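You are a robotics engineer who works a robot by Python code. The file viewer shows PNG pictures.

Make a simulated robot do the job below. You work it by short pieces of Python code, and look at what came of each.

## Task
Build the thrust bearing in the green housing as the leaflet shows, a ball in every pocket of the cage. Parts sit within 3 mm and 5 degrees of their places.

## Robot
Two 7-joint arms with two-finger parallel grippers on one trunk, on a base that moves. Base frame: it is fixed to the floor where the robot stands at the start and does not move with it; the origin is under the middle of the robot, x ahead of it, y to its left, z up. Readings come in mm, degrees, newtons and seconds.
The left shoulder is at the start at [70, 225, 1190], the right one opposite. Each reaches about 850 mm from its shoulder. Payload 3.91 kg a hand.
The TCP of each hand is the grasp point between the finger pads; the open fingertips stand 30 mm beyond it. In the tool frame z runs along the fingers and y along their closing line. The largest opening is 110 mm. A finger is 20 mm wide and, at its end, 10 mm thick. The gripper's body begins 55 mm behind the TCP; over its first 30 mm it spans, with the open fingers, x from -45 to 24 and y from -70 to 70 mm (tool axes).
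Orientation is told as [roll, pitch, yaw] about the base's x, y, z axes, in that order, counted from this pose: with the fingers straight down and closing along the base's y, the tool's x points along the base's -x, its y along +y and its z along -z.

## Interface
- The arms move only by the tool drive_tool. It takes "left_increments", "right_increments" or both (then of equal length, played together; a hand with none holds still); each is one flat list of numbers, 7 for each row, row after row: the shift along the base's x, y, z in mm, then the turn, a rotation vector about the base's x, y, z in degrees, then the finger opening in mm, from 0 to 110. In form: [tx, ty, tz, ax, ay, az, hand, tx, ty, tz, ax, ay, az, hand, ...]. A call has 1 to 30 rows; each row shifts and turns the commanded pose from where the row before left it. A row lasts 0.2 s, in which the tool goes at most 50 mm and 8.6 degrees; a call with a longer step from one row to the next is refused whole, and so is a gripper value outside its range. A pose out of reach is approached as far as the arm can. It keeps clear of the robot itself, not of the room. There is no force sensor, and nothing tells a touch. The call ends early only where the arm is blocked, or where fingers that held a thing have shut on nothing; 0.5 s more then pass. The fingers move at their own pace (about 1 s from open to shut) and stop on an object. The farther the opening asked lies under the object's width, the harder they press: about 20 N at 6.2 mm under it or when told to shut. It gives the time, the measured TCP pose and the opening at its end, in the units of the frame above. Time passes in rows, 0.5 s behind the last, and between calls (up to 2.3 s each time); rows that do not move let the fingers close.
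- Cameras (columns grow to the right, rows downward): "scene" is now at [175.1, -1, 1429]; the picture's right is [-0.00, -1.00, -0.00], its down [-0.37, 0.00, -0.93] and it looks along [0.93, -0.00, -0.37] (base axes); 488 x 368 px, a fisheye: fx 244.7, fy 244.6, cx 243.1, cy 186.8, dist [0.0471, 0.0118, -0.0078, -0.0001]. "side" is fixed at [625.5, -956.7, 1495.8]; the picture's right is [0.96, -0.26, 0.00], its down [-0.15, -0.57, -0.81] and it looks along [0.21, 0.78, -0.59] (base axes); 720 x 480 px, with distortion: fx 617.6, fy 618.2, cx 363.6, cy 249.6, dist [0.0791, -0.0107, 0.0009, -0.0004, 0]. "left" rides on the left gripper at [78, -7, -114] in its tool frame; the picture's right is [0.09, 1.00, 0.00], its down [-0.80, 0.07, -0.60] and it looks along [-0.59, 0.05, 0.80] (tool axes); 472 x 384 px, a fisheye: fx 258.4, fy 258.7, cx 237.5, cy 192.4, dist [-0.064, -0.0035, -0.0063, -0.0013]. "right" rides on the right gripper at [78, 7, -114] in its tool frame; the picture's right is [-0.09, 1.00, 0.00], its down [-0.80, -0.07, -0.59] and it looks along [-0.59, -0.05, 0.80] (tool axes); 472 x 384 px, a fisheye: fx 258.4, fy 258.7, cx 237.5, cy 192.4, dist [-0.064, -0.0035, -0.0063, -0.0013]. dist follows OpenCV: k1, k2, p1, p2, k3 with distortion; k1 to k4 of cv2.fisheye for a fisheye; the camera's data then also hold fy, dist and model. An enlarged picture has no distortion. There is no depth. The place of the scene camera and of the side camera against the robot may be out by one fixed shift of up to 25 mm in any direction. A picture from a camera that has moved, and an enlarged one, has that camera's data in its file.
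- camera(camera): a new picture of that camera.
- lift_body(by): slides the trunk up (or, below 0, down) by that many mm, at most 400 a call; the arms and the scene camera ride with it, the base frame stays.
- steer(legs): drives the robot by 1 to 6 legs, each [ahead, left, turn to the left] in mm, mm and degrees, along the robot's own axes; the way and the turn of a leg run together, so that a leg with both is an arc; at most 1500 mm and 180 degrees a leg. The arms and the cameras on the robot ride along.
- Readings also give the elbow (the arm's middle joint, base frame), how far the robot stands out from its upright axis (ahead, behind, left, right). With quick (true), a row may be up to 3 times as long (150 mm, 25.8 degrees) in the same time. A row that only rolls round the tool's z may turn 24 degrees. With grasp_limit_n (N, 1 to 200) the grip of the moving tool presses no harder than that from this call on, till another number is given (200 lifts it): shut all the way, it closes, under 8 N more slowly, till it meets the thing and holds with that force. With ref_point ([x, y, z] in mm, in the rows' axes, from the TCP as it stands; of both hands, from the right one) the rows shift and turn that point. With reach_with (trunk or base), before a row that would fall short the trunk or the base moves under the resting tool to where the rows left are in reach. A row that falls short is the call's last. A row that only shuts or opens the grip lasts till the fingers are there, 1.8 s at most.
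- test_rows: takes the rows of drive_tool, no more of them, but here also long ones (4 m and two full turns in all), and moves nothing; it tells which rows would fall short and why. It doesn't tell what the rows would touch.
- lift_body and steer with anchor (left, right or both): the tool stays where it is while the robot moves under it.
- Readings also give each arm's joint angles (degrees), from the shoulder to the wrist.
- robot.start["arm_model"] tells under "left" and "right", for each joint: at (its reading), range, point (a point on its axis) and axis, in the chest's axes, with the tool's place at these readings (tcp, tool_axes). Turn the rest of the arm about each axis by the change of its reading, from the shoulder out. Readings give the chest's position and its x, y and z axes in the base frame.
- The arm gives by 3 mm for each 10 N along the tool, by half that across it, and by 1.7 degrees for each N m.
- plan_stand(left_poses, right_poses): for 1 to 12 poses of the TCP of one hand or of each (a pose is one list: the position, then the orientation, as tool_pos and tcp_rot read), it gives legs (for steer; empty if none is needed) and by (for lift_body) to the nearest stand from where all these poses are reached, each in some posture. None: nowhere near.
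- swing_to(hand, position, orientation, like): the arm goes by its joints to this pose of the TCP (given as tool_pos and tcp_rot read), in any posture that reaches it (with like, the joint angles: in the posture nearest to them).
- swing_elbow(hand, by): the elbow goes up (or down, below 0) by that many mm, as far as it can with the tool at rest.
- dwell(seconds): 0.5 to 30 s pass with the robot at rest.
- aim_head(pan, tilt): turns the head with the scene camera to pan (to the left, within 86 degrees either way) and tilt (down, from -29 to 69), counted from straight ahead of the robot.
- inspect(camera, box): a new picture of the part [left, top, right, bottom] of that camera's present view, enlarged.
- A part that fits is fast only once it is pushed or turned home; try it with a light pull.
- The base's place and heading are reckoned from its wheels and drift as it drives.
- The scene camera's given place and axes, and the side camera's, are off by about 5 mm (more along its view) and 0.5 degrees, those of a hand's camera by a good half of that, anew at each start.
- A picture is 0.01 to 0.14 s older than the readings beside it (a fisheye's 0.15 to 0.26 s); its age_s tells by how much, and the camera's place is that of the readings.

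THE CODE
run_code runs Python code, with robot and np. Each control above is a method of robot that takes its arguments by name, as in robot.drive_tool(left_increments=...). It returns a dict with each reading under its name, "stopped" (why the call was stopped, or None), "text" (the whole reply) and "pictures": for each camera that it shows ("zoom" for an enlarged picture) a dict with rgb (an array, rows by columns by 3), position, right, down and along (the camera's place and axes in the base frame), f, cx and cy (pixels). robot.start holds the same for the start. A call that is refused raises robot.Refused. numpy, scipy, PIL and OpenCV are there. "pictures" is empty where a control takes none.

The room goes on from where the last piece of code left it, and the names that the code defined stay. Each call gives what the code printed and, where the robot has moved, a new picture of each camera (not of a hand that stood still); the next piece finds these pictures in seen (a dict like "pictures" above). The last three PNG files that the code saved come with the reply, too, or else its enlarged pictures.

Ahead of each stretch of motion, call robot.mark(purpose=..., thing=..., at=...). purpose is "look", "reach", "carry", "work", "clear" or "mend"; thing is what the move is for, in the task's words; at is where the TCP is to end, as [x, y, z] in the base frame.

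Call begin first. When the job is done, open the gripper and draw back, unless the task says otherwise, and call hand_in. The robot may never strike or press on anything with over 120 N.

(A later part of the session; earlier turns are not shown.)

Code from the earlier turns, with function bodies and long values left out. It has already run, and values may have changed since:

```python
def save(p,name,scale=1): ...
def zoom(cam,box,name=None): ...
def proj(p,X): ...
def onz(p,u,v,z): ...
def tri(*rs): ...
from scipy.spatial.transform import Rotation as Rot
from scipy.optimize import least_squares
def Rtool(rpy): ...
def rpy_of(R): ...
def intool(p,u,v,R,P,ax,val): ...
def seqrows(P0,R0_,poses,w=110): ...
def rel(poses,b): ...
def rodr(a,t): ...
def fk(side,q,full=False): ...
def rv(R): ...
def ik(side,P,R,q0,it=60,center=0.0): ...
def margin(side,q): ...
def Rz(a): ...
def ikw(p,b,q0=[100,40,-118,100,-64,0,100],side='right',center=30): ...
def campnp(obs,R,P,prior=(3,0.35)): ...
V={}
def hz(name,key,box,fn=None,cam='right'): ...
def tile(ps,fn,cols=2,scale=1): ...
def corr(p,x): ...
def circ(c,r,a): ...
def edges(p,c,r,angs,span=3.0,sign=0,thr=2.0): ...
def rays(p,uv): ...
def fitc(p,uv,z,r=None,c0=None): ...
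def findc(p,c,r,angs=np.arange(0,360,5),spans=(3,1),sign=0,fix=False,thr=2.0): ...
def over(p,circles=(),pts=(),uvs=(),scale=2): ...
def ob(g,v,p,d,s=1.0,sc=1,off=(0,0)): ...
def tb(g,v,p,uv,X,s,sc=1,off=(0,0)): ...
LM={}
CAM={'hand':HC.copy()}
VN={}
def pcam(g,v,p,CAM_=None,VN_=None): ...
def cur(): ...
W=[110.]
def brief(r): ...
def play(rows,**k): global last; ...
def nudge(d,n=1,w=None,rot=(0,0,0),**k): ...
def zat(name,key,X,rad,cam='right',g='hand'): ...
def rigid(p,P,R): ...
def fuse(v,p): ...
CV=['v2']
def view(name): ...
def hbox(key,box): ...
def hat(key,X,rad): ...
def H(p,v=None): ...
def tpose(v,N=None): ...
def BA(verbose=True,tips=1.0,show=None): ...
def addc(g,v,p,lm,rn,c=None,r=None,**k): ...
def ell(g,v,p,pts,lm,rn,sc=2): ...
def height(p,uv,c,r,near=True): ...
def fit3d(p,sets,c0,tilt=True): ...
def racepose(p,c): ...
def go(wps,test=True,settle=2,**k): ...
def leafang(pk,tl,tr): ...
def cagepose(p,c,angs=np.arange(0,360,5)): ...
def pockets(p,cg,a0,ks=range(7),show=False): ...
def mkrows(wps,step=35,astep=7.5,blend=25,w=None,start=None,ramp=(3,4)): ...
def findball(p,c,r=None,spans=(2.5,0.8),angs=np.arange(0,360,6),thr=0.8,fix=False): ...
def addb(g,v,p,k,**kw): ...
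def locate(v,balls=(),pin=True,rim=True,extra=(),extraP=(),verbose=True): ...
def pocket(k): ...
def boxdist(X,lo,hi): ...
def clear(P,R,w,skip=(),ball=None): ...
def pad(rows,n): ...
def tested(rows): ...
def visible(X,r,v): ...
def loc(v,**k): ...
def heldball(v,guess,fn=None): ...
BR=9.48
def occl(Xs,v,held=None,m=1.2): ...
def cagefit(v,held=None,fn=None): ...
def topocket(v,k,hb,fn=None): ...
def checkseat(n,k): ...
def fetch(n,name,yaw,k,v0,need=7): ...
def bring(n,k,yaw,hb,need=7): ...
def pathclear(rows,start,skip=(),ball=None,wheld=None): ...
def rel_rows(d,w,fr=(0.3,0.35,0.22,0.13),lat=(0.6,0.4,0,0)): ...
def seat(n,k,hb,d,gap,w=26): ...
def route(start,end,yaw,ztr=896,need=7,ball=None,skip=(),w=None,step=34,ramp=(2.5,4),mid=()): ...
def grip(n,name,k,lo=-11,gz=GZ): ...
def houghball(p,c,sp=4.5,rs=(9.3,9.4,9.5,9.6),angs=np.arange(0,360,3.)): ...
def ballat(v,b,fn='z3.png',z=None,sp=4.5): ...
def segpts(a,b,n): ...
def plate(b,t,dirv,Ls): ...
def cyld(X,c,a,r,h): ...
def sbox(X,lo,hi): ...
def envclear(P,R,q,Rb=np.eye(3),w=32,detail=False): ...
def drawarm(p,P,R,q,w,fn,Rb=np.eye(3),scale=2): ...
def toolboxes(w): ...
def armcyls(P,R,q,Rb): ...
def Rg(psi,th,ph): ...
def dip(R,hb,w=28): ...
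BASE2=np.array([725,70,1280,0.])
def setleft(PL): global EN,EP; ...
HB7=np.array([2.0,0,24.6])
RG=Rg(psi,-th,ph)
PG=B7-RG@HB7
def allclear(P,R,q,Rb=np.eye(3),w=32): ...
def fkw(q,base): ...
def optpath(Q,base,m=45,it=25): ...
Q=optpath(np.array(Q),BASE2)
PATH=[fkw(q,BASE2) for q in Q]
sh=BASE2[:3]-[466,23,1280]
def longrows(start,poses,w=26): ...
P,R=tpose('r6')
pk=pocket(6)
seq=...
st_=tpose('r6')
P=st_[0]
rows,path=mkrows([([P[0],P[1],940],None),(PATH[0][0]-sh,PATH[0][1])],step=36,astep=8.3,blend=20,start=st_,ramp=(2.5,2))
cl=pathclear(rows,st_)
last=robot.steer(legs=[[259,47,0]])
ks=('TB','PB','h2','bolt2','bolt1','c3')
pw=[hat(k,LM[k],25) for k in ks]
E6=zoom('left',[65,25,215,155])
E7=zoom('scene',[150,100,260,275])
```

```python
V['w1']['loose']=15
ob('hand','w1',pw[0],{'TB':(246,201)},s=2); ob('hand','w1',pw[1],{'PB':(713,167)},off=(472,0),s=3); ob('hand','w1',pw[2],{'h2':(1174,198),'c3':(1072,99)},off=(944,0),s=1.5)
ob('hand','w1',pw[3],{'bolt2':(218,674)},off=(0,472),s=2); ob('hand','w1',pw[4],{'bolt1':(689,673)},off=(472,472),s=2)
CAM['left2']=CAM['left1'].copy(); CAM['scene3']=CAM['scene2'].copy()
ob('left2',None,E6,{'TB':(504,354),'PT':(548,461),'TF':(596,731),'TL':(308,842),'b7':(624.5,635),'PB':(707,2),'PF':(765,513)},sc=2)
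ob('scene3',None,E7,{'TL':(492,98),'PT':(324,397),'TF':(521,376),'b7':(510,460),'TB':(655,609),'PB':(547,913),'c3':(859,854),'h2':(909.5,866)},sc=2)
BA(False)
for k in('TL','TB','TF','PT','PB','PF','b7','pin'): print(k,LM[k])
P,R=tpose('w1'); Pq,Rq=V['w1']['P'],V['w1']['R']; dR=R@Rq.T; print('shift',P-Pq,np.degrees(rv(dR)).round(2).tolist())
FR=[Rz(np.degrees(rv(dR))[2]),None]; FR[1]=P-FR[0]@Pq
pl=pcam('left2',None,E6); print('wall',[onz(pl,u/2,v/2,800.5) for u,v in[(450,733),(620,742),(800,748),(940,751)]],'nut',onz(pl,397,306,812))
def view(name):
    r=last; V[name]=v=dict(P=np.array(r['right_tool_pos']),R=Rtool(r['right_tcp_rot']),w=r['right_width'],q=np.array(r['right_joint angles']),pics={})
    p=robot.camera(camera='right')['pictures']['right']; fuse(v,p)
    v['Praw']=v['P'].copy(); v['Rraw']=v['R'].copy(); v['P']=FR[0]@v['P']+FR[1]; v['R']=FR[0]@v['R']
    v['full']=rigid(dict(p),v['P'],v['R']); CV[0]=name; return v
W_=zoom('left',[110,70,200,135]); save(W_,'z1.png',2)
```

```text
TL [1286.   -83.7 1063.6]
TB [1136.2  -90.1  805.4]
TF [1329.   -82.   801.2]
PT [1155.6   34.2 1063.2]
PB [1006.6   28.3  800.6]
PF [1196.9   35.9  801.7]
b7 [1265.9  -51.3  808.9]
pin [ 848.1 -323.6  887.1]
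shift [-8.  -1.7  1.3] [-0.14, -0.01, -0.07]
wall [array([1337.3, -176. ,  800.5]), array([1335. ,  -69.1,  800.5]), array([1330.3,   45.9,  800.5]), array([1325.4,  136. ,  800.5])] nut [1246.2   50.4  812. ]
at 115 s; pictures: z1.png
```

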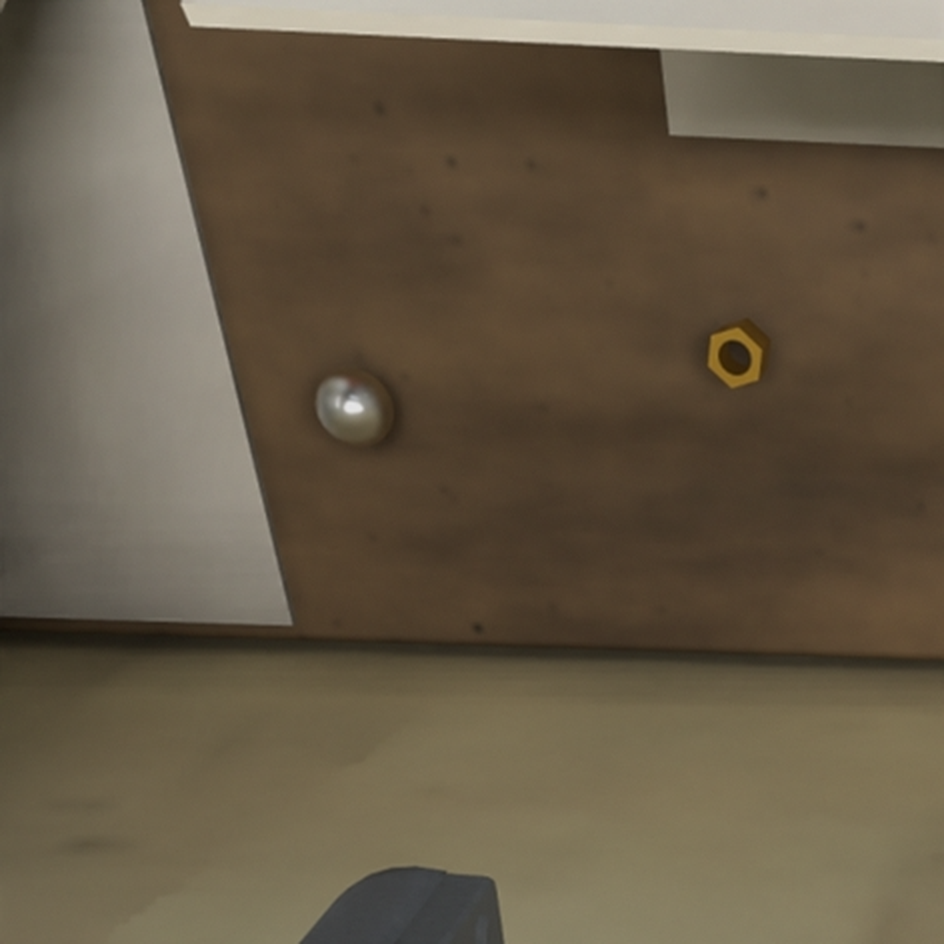

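```python
view('w2'); st_=tpose('w2'); B7=LM['b7'].copy()
BASE2=np.r_[FR[0]@np.array(last['chest position'])+FR[1],-0.3]; setleft(FR[0]@np.array(last['left_tool_pos'])+FR[1])
print(BASE2,st_[0],fkw(V['w2']['q'],BASE2)[0])
def ik3(P,R,base,q0,j3):
    Rb=Rz(base[3]); Pl_=Rb.T@(P-base[:3]); Rl_=Rb.T@R; q=np.array(q0,float); q[2]=j3; idx=[0,1,3,4,5,6]
    for k in range(40):
        p,r_,pts,axs=fk('right',q,True); e=np.r_[Pl_-p,200*rv(Rl_@r_.T)]; n=np.linalg.norm(e)
        if n<0.2: break
        J=np.vstack([np.cross(axs,p-pts).T,200*axs.T])[:,idx]; q[idx]+=np.degrees(np.linalg.solve(J.T@J+25*np.eye(6),J.T@(e*min(1,80/n))))
    return q,n
rows,path=mkrows(PATH[1:14],step=27,blend=12,start=st_,ramp=(2,5))
q=V['w2']['q']
for P,R in path:
    q,e=ikw([*P,R],BASE2,q); cs=[]
    for j3 in(-106,-121,-138):
        q2,e2=ik3(P,R,BASE2,q,j3); cs.append(envclear(P,R,q2,detail=True)[0])
    print(P,round(e),cs)
    assert min(c_[0] for c_ in cs)>20
play(tested(pad(rows,3))); assert last['stopped'] is None
view('w3'); P,R=tpose('w3'); print(P,rpy_of(R),envclear(P,R,V['w3']['q'],detail=True))
ks=('b7','TF','TB'); pw=[hat(k,LM[k],25) for k in ks]
tile([over(H(p),pts=[LM[k]],scale=1) for p,k in zip(pw,ks)],'z1.png',3)
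save(zoom('scene',[130,40,280,230]),'z2.png',2)
```

```text
[ 718.9   67.9 1281.    -0.3] [1079.9 -204.4  944.8] [1078.2 -203.8  949.8]
[1084.3 -195.4  947.4] 0 [(88, 'finger', 'thrust'), (88, 'finger', 'thrust'), (88, 'finger', 'thrust')]
[1094.9 -173.3  953.9] 0 [(80, 'finger', 'thrust'), (80, 'finger', 'thrust'), (80, 'finger', 'thrust')]
[1101.1 -153.1  960.2] 0 [(75, 'finger', 'thrust'), (75, 'finger', 'thrust'), (75, 'finger', 'thrust')]
[1106.  -133.8  966.2] 0 [(72, 'finger', 'thrust'), (72, 'finger', 'thrust'), (72, 'finger', 'thrust')]
[1111.  -115.2  971.7] 0 [(69, 'finger', 'thrust'), (69, 'finger', 'thrust'), (69, 'finger', 'thrust')]
[1116.3  -97.4  976.5] 0 [(65, 'finger', 'thrust'), (65, 'finger', 'thrust'), (65, 'finger', 'thrust')]
[1122.2  -80.1  980.6] 0 [(62, 'rail', 'thrust'), (62, 'rail', 'thrust'), (62, 'rail', 'thrust')]
[1128.8  -63.6  983.6] 0 [(54, 'cam', 'pumpleaf'), (54, 'cam', 'pumpleaf'), (54, 'cam', 'pumpleaf')]
[1136.5  -48.   985.1] 0 [(47, 'cam', 'pumpleaf'), (47, 'cam', 'pumpleaf'), (47, 'cam', 'pumpleaf')]
[1145.9  -33.5  984.2] 0 [(41, 'rail', 'thrust'), (41, 'rail', 'thrust'), (41, 'rail', 'thrust')]
[1158.   -20.7  979.8] 0 [(37, 'body', 'thrust'), (37, 'body', 'thrust'), (37, 'body', 'thrust')]
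[1173.9  -10.8  969.2] 0 [(38, 'rail', 'pumpleaf'), (38, 'rail', 'pumpleaf'), (38, 'rail', 'pumpleaf')]
[1190.4   -4.8  951.8] 0 [(34, 'j5', 'wall'), (35, 'cam', 'pumpleaf'), (35, 'cam', 'pumpleaf')]
[1203.6   -3.4  931.2] 0 [(28, 'j5', 'wall'), (36, 'body', 'pumpleaf'), (36, 'body', 'pumpleaf')]
[1214.5   -5.7  911.9] 0 [(29, 'j5', 'wall'), (35, 'box', 'thrust'), (35, 'box', 'thrust')]
[1223.2  -10.3  898.2] 0 [(30, 'j5', 'wall'), (33, 'box', 'thrust'), (33, 'box', 'thrust')]
[1229.7  -14.9  889. ] 0 [(31, 'box', 'thrust'), (31, 'box', 'thrust'), (31, 'box', 'thrust')]
[1233.6  -17.7  883.6] 0 [(30, 'box', 'thrust'), (30, 'box', 'thrust'), (28, 'j5', 'pumpleaf')]
[1235.2  -18.8  881.4] 0 [(30, 'box', 'thrust'), (30, 'box', 'thrust'), (26, 'j5', 'pumpleaf')]
t 120.2 stop None pos [1242.9, -17.3, 880.7] rot [-2.3, -11.0, -67.7] w 31.3 q [95.8, 4.6, -128.5, 74.6, -64.2, 9.4, -131.7] chest [724.3, 70.3, 1279.7]
[1234.6  -19.6  882.1] [ -2.3 -11.  -67.7] [(29, 'box', 'thrust'), (32, 'j5', 'pumpleaf'), (33, 'rail', 'wall'), (33, 'body', 'wall'), (36, 'j6', 'pumpleaf')]
at 120 s; pictures: scene, right, side, z1.png, z2.png
```

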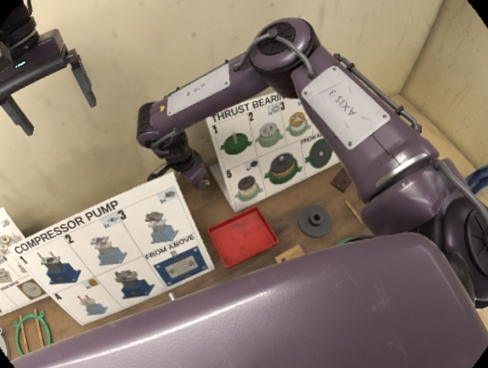

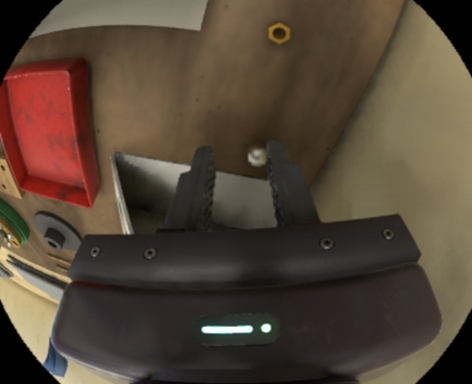

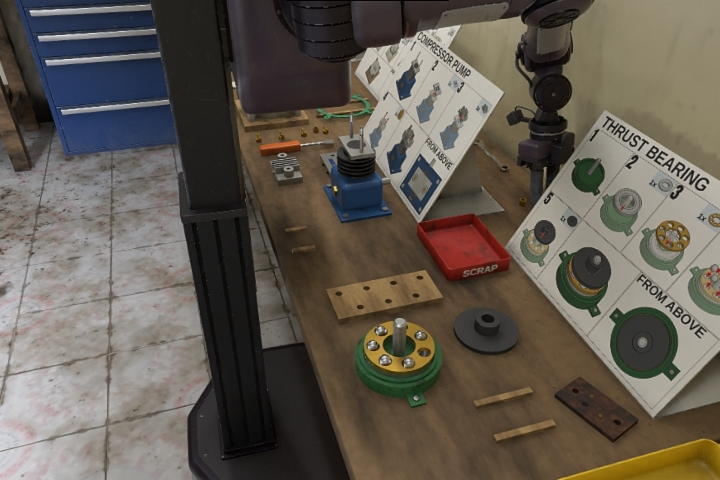

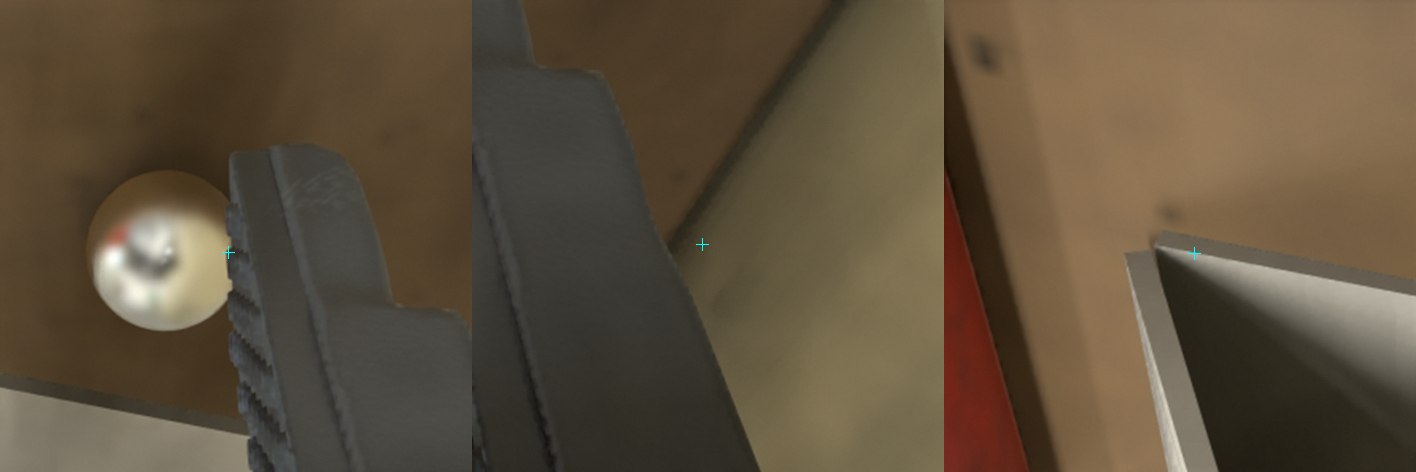

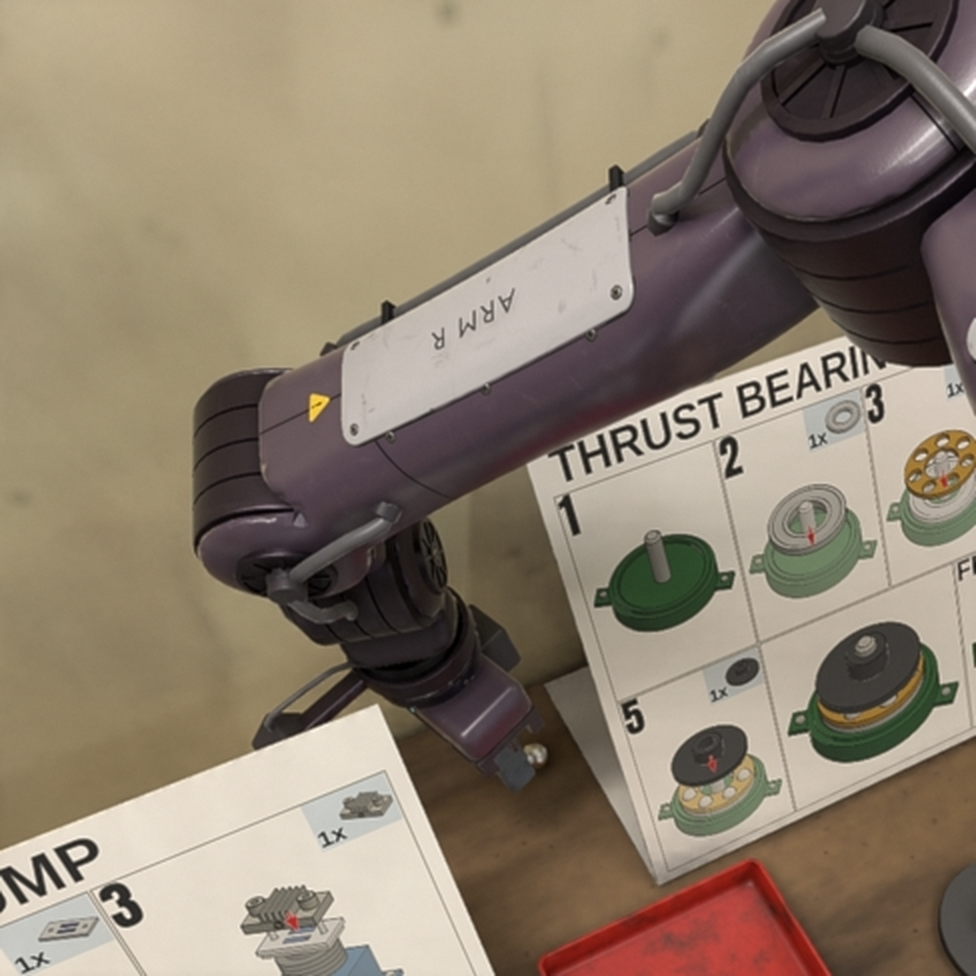

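```python
FR=[np.eye(3),np.zeros(3)]
view('w4'); P,R=tpose('w4'); print(P)
LM['nut']=np.array([1246.2,50.4,812.])
ks=('b7','TB','PF','nut','c3','h2'); pw=[hat(k,LM[k],25) for k in ks]
tile([over(H(p),pts=[LM[k]],scale=1) for p,k in zip(pw,ks)],'z1.png',3)
E8=zoom('side',[440,0,640,215]); drawarm(pcam('side',None,E8),P,R,V['w4']['q'],31,'z2.png')
E9=zoom('left',[20,0,260,200]); drawarm(pcam('left1',None,E9),P,R,V['w4']['q'],31,'z3.png')
```

```text
[1242.3  -17.7  880.8]
at 120 s; pictures: z1.png, z2.png, z3.png
```

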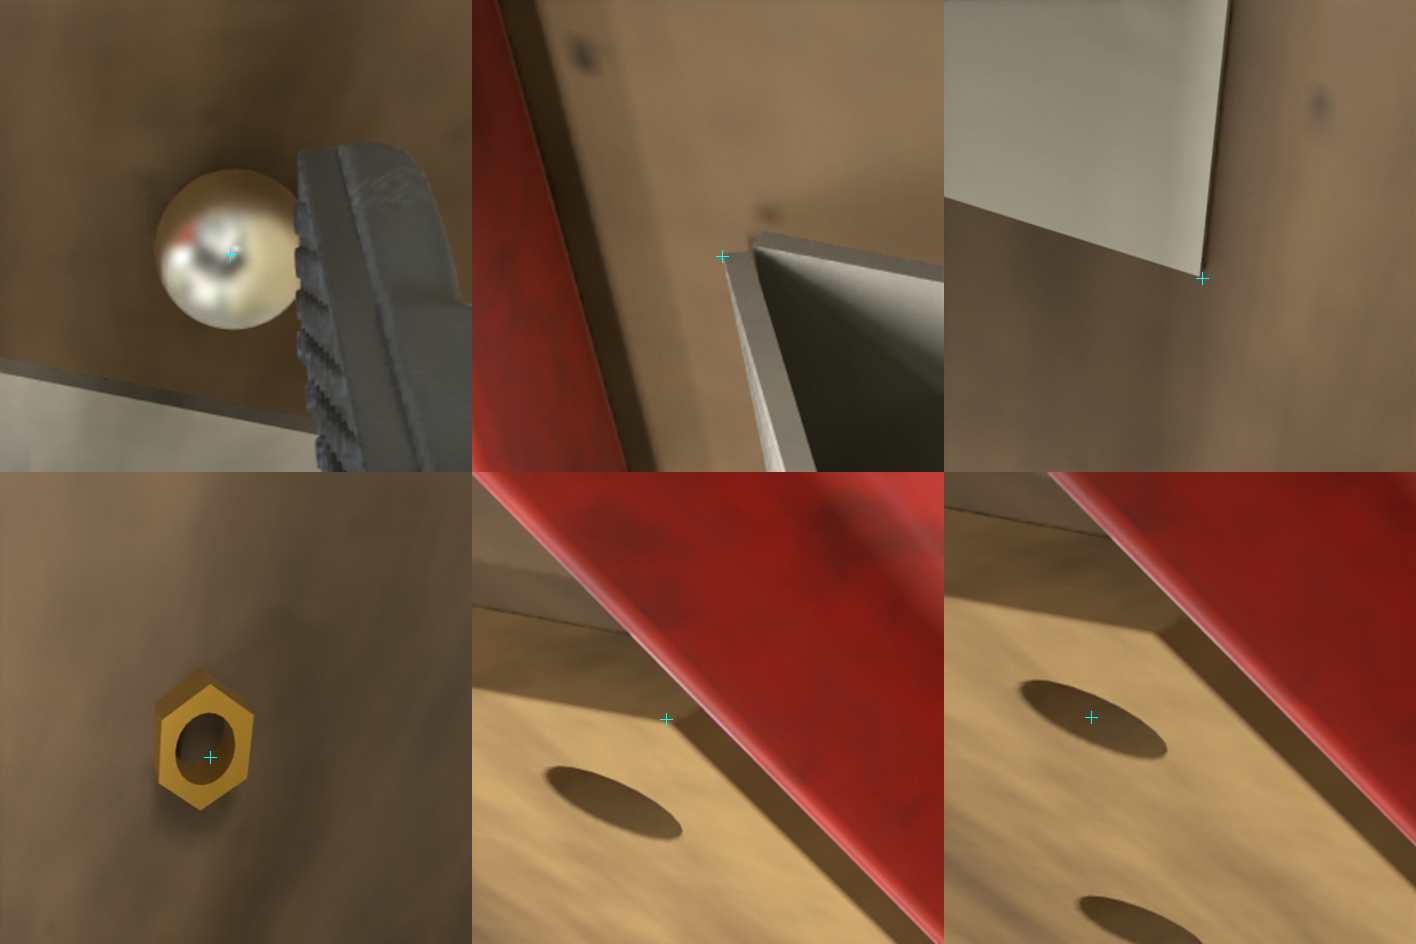

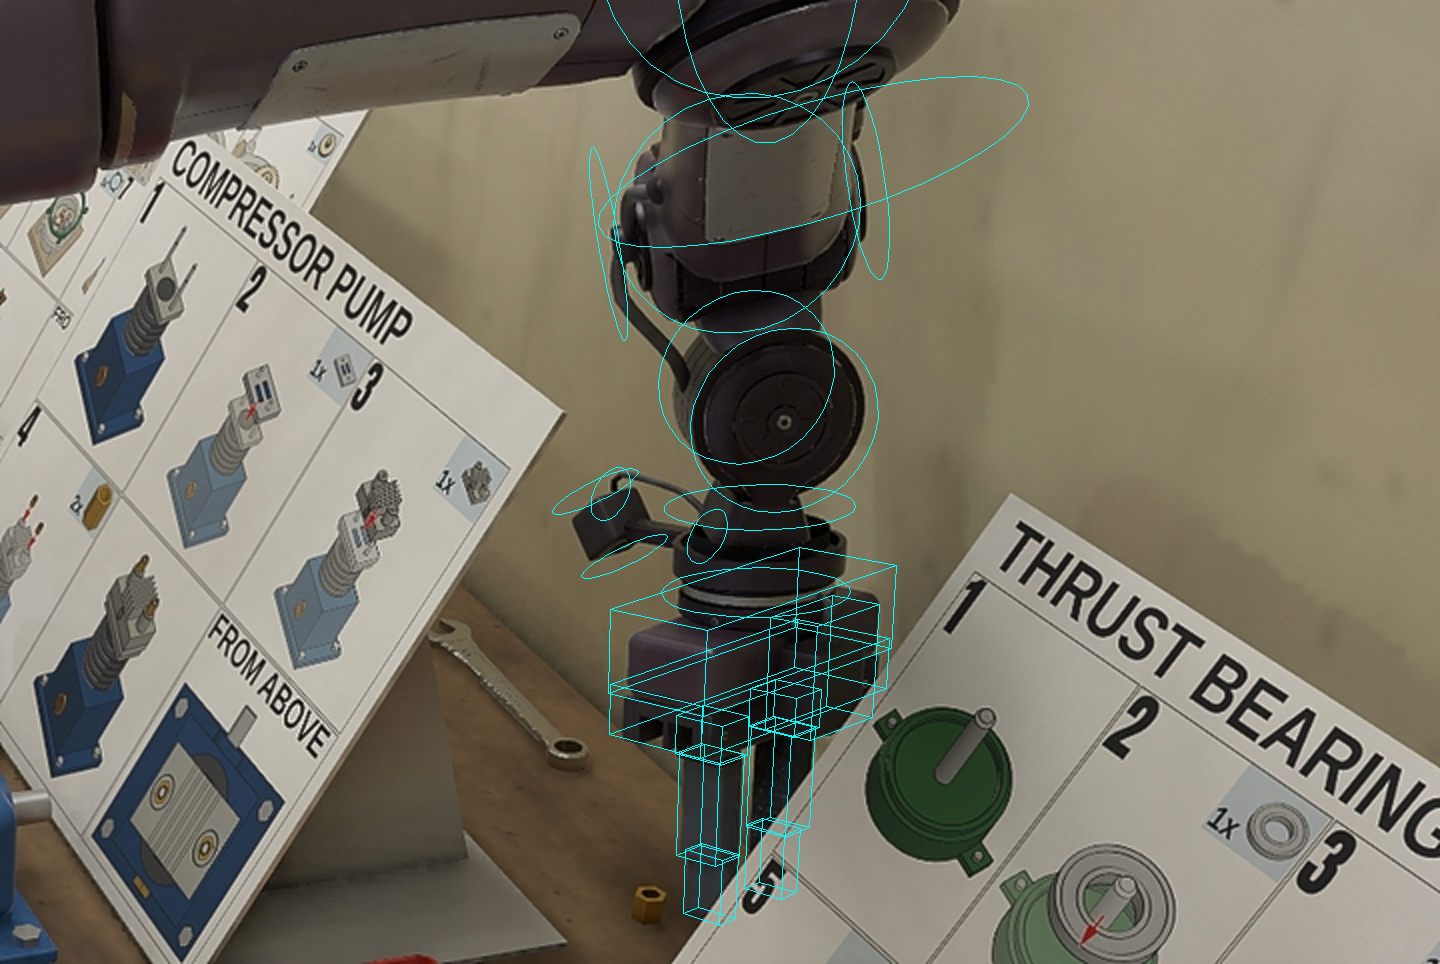

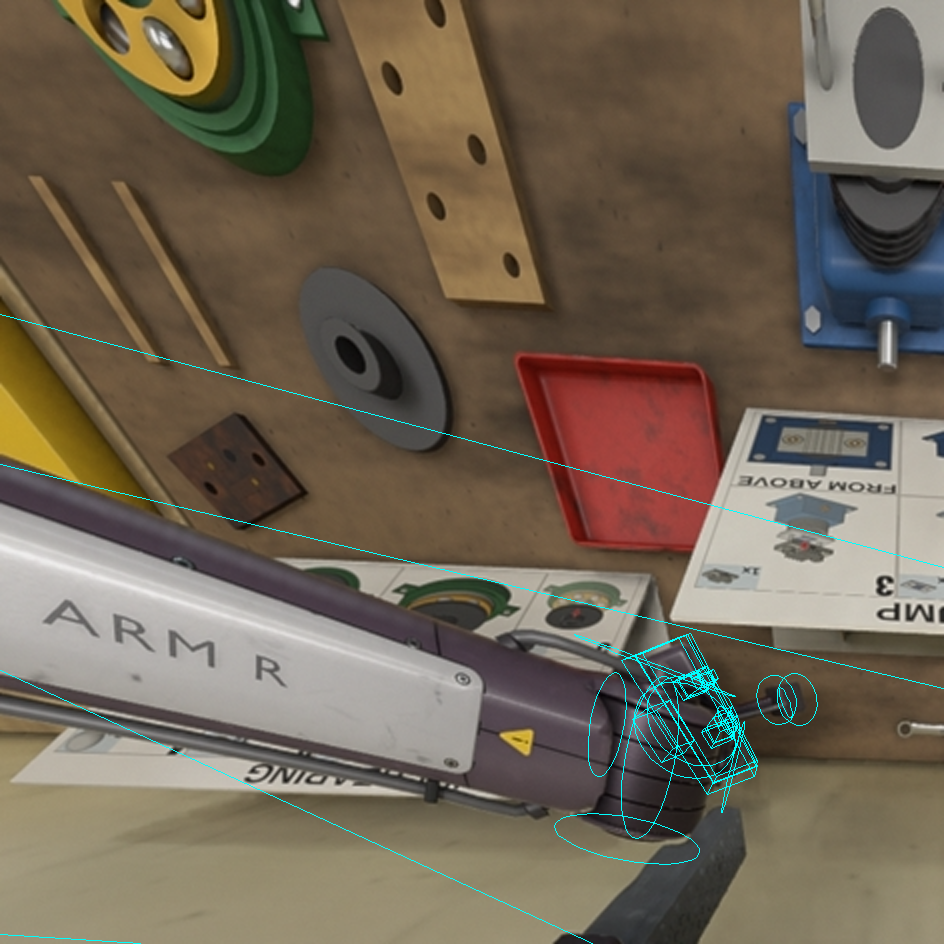

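```python
BASE2=np.r_[np.array(last['chest position']),-0.3]; setleft(np.array(last['left_tool_pos']))
X=ballat('w4',B7,None,pw[0]); q4=V['w4']['q']; res=[]
for psi in range(286,300,2):
    for th in(15,16,17,18,19,20):
        for ph in(-3,-2,-1):
            R=Rg(psi,-th,ph); P=B7-R@HB7
            if dip(R,HB7)<8.55: res.append((round(min(envclear(P,R,ik3(P,R,BASE2,q4,j)[0],w=30) for j in(-124,-132)),1),psi,th,ph,round(dip(R,HB7),1)))
res.sort(reverse=True); print(res[:5]); _,psi,th,ph,_=res[0]
RG=Rg(psi,-th,ph); PG=X-RG@HB7; PRE=PG+[-2.5,5,20]
st_=tpose('w4'); rows,path=mkrows([(PRE,RG)],step=16,start=st_,ramp=(2,3))
for P,R in path+[(PG,RG)]: print(P,envclear(P,R,ik3(P,R,BASE2,q4,-128)[0],detail=True)[:4], 'ball gap',round(min(sbox((R.T@(X-P))[None],lo,hi)[0] for _,lo,hi in toolboxes(31))-BR,1))
assert res[0][0]>11
play(tested(pad(rows,3))); assert last['stopped'] is None
view('w5'); P,R=tpose('w5'); print(P,rpy_of(R),envclear(P,R,V['w5']['q'],detail=True))
X=ballat('w5',B7,'z3.png')
ks=('TB','PF','nut'); pw=[hat(k,LM[k],25) for k in ks]
tile([over(H(p),pts=[LM[k]],scale=1) for p,k in zip(pw,ks)],'z1.png',3)
save(zoom('scene',[135,90,265,220]),'z2.png',2)
```

```text
ball [1266.3  -50.6  808.9] in tool [-25.2  12.7  77.6] r 9.6 score 1.49
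[(np.float64(13.9), 296, 19, -1, np.float64(8.1)), (np.float64(13.9), 294, 19, -2, np.float64(8.5)), (np.float64(13.9), 294, 18, -2, np.float64(8.4)), (np.float64(13.7), 292, 19, -2, np.float64(8.5)), (np.float64(13.6), 298, 19, -1, np.float64(8.1))]
[1244.6  -20.5  877.3] [(24, 'rail', 'wall'), (24, 'body', 'wall'), (32, 'box', 'thrust'), (34, 'j5', 'pumpleaf')] ball gap 36.2
[1250.3  -27.5  868.6] [(21, 'rail', 'wall'), (22, 'body', 'wall'), (26, 'j5', 'pumpleaf'), (29, 'rail', 'thrust')] ball gap 26.4
[1256.   -34.5  860. ] [(18, 'rail', 'wall'), (20, 'body', 'wall'), (20, 'j5', 'pumpleaf'), (22, 'rail', 'thrust')] ball gap 18.2
[1259.3  -38.7  854.9] [(16, 'rail', 'wall'), (17, 'j5', 'pumpleaf'), (18, 'rail', 'thrust'), (18, 'body', 'wall')] ball gap 14.0
[1260.7  -40.3  852.8] [(16, 'rail', 'wall'), (17, 'rail', 'thrust'), (17, 'j5', 'pumpleaf'), (18, 'body', 'wall')] ball gap 12.1
[1263.2  -45.3  832.8] [(13, 'rail', 'wall'), (16, 'body', 'wall'), (16, 'body', 'thrust'), (17, 'rail', 'thrust')] ball gap 6.0
t 121.9 stop None pos [1260.8, -39.7, 853.2] rot [1.1, -19.0, -64.1] w 31.3 q [90.5, 4.0, -128.7, 71.1, -65.4, -2.5, -136.5] chest [725.0, 71.0, 1280.7]
[1260.5  -39.9  852.9] [  1.1 -19.  -64.1] [(15, 'j5', 'pumpleaf'), (16, 'rail', 'wall'), (17, 'rail', 'thrust'), (18, 'body', 'wall'), (21, 'body', 'thrust')]
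 ball [1266.3  -48.5  808.9] in tool [ 4.5  0.5 44.9] r 9.6 score 1.79
at 122 s; pictures: scene, right, side, z3.png, z1.png, z2.png
```

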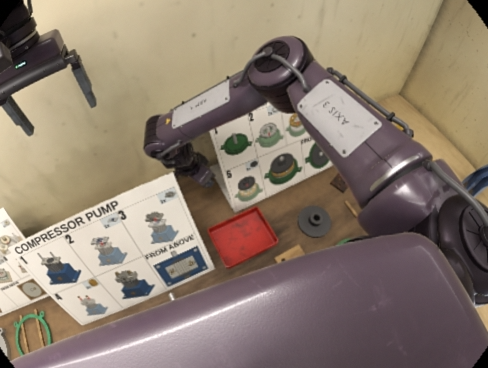

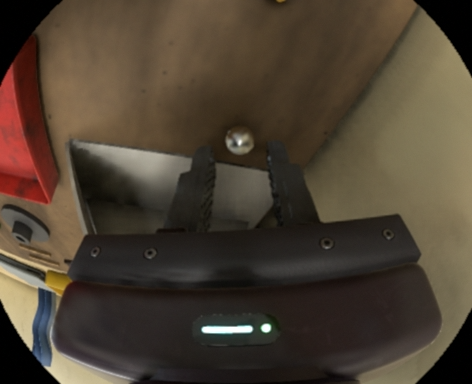

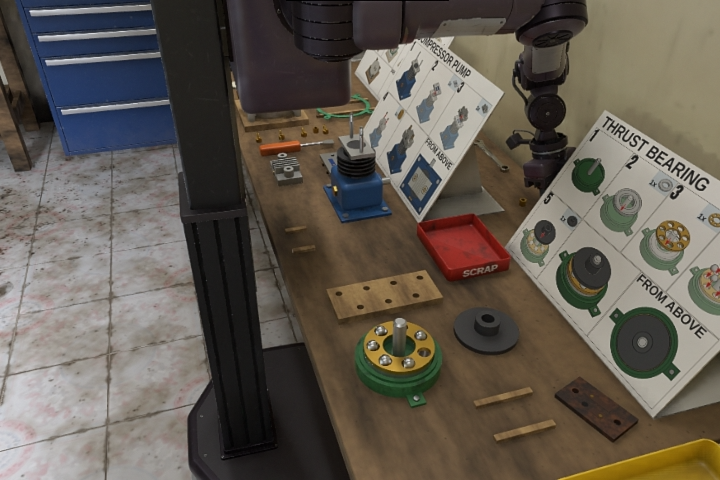

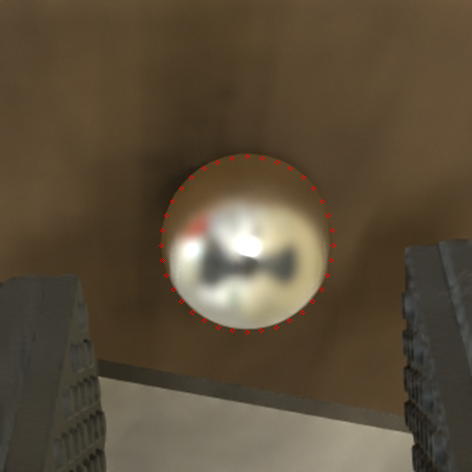

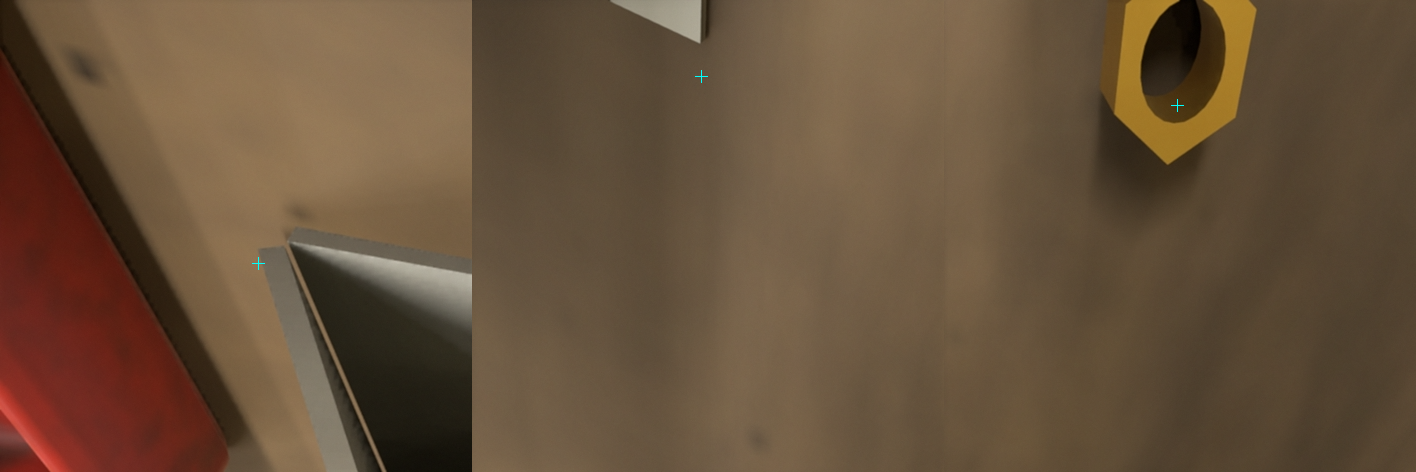

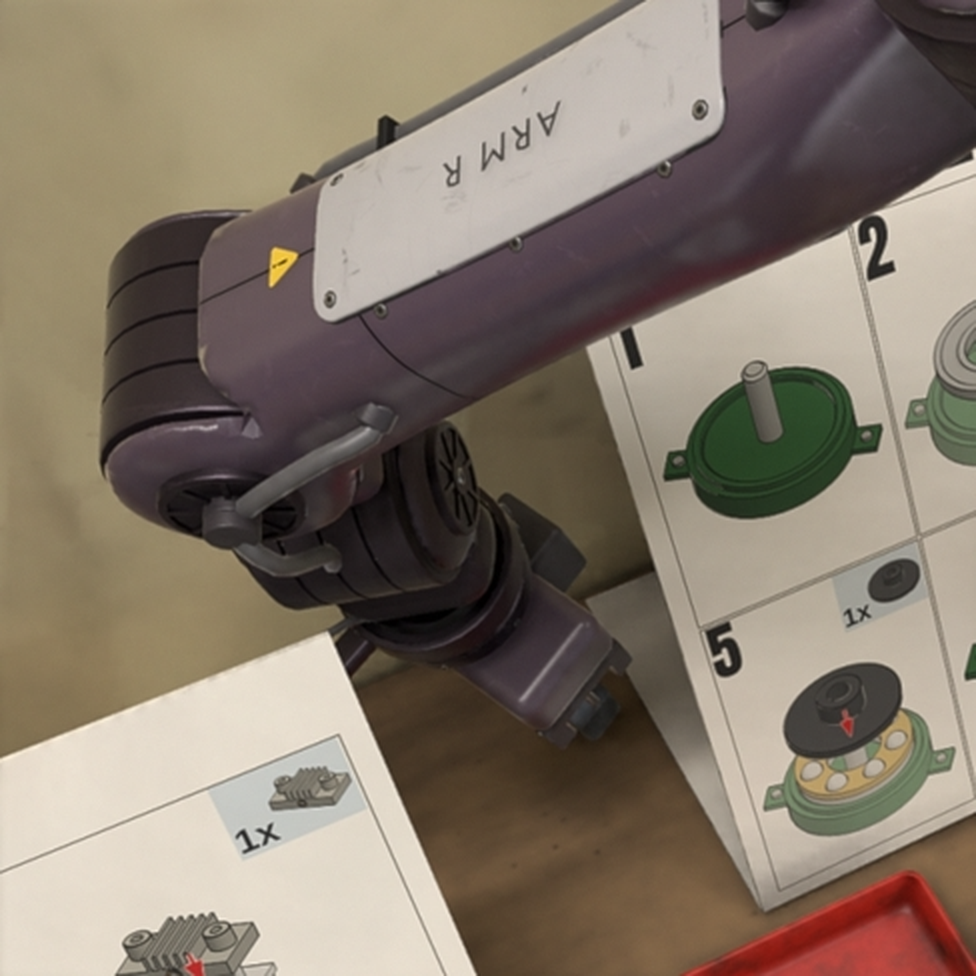

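```python
for v,z,b_ in(('w5',V['w5']['pics']['ball'],X),('p6',V['p6']['pics']['ball'],LM['b6']),('q6',V['q6']['pics']['ball'],LM['b6']),('p5',V['p5']['pics']['ball'],LM['b3'])):
    n,r_,sc,U=houghball(H(z,v),b_,3,rs=np.arange(9.3,9.95,0.05)); p=H(z,v); c=p['position']+n*np.linalg.norm(b_-p['position']); print(v,round(r_,2),round(sc,2),findball(p,c,r=r_,spans=(0.5,))[2])
def locpts(v,Pt,prior=1.5):
    def res(x):
        out=[]; y=CAM['hand']+x
        for p,uv,X in Pt:
            o,d=rays(corr(p,y),np.array([uv],float)); w=X-o; n=np.linalg.norm(w); out.append((w/n-d[0])*n/0.4)
        return np.concatenate(out+[x/np.array([prior]*3+[.08]*3)])
    s=least_squares(res,np.zeros(6)); VN[v]=s.x; print(v,s.x,s.cost,tpose(v)[0])
zb=V['w5']['pics']['ball']; uvb=proj(H(zb),X)[0]
locpts('w5',[(pw[0],(259,249),LM['TB']),(pw[1],(701-472,43),LM['PF']),(zb,uvb,LM['b7'])])
P,R=tpose('w5'); print(R.T@(LM['b7']-P))
```

```text
w5 9.6 1.84 9.48707225775717
p6 9.5 1.27 9.313888287981667
q6 9.5 1.15 9.31793589103723
p5 9.4 1.5 9.26306172666022
w5 [-1.   1.5  1.4 -0.  -0.   0. ] 2.4011701677936523 [1260.3  -42.1  853.3]
[ 4.3  0.2 45.5]
at 122 s; pictures: none, as the robot has not moved
```

```python
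d=R@np.array([2.3,0.3,20.0]); print(d)
play([list(d*f)+[0,0,0,31] for f in(0.2,0.33,0.27,0.14,0.06,0,0,0)])
view('w6'); P,R=tpose('w6'); X=ballat('w6',B7,'z3.png'); print(envclear(P,R,V['w6']['q'],detail=True))
pt=hat('TB',LM['TB'],25); zz=hat('wide',B7,45); tile([over(H(pt),pts=[LM['TB']],scale=1),zz],'z1.png',2,1.5)
```

```text
[  2.5  -3.6 -19.7]
t 123.6 stop None pos [1262.0, -42.8, 833.4] rot [1.1, -19.0, -64.1] w 31.3 q [86.0, 4.5, -126.4, 66.9, -65.7, -5.6, -139.9] chest [725.1, 70.7, 1281.2]
 ball [1265.7  -49.3  808.9] in tool [ 1.3  0.1 24.9] r 9.6 score 1.82
[(15, 'rail', 'wall'), (16, 'j5', 'pumpleaf'), (17, 'body', 'wall'), (18, 'body', 'thrust'), (18, 'rail', 'thrust')]
at 124 s; pictures: scene, right, side, z3.png, z1.png
```

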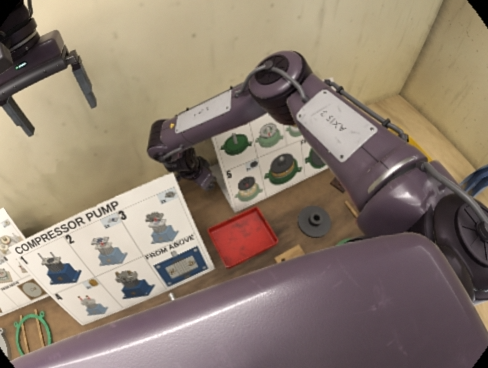

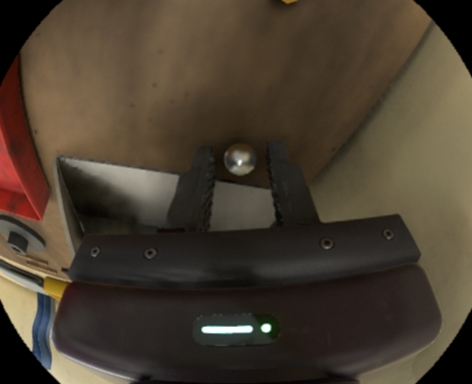

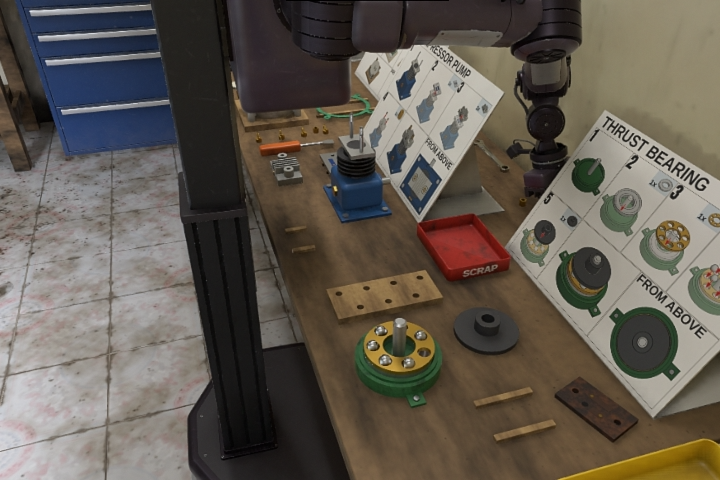

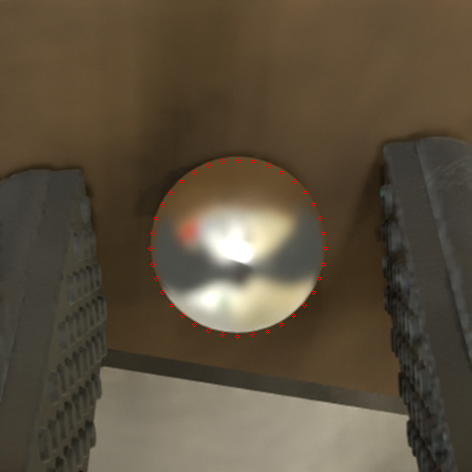

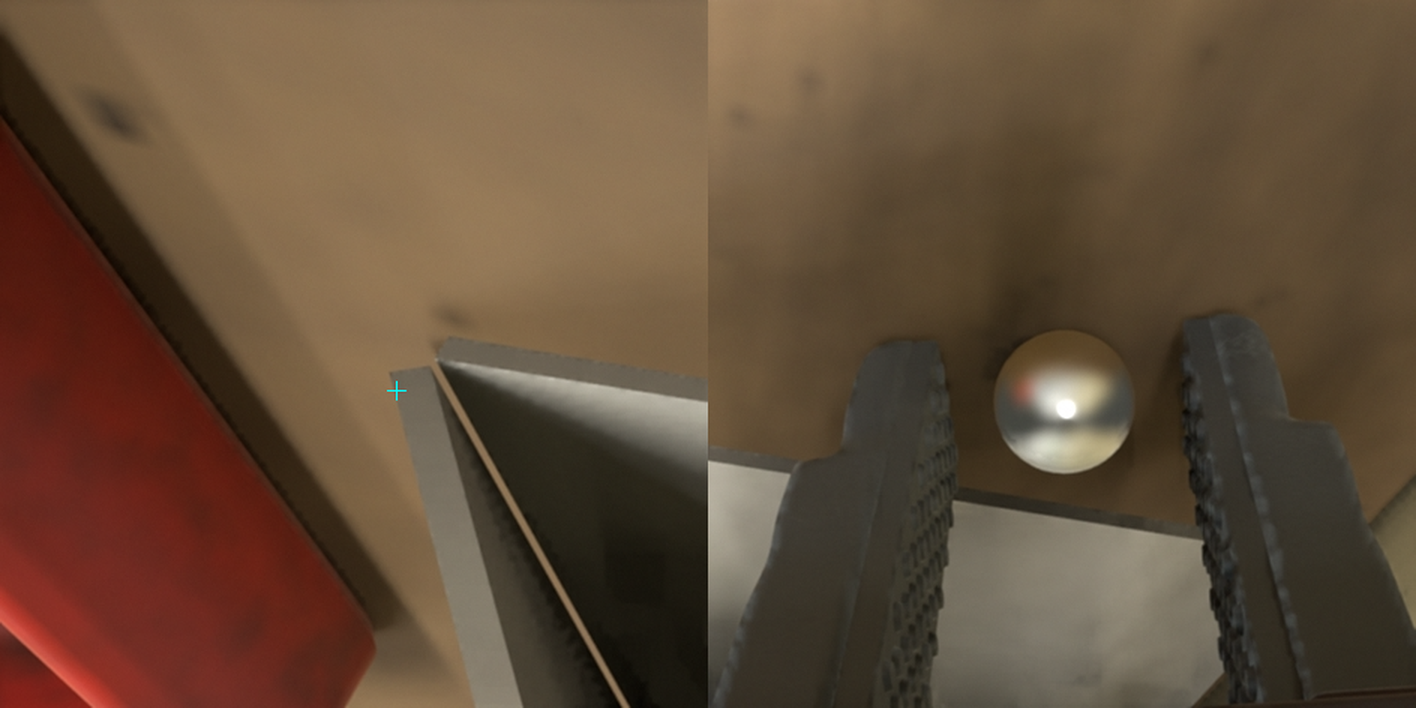

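```python
play([[0,0,0,0,0,0,0]]*3); assert 16<last['right_width']<20
view('g7'); hb=heldball('g7',np.array([1.5,0,24.6]))
robot.mark(purpose='carry',thing='ball',at=[float(x) for x in pocket(6)+[0,0,31]])
play([list(np.array([-0.15,0.25,1])*z)+[0,0,0,0] for z in(1.5,3,2.5,0)])
view('l7'); hb=heldball('l7',hb,'z1.png')
```

```text
t 124.8 stop None pos [1262.0, -42.9, 833.5] rot [1.0, -19.0, -64.1] w 17.3 q [86.0, 4.5, -126.4, 66.9, -65.8, -5.5, -139.9] chest [725.2, 70.6, 1281.2]
 held ball [ 1.9  0.2 24.8] r 9.49 n 66 by size [ 1.9  0.2 24.7]
t 126.0 stop None pos [1260.8, -41.7, 840.4] rot [1.0, -19.0, -64.0] w 17.3 q [86.8, 4.8, -125.9, 68.1, -66.5, -5.5, -139.4] chest [725.3, 70.7, 1281.2]
 held ball [ 1.9  0.2 24.8] r 9.48 n 65 by size [ 1.9  0.2 24.8]
at 126 s; pictures: scene, right, side, z1.png
```

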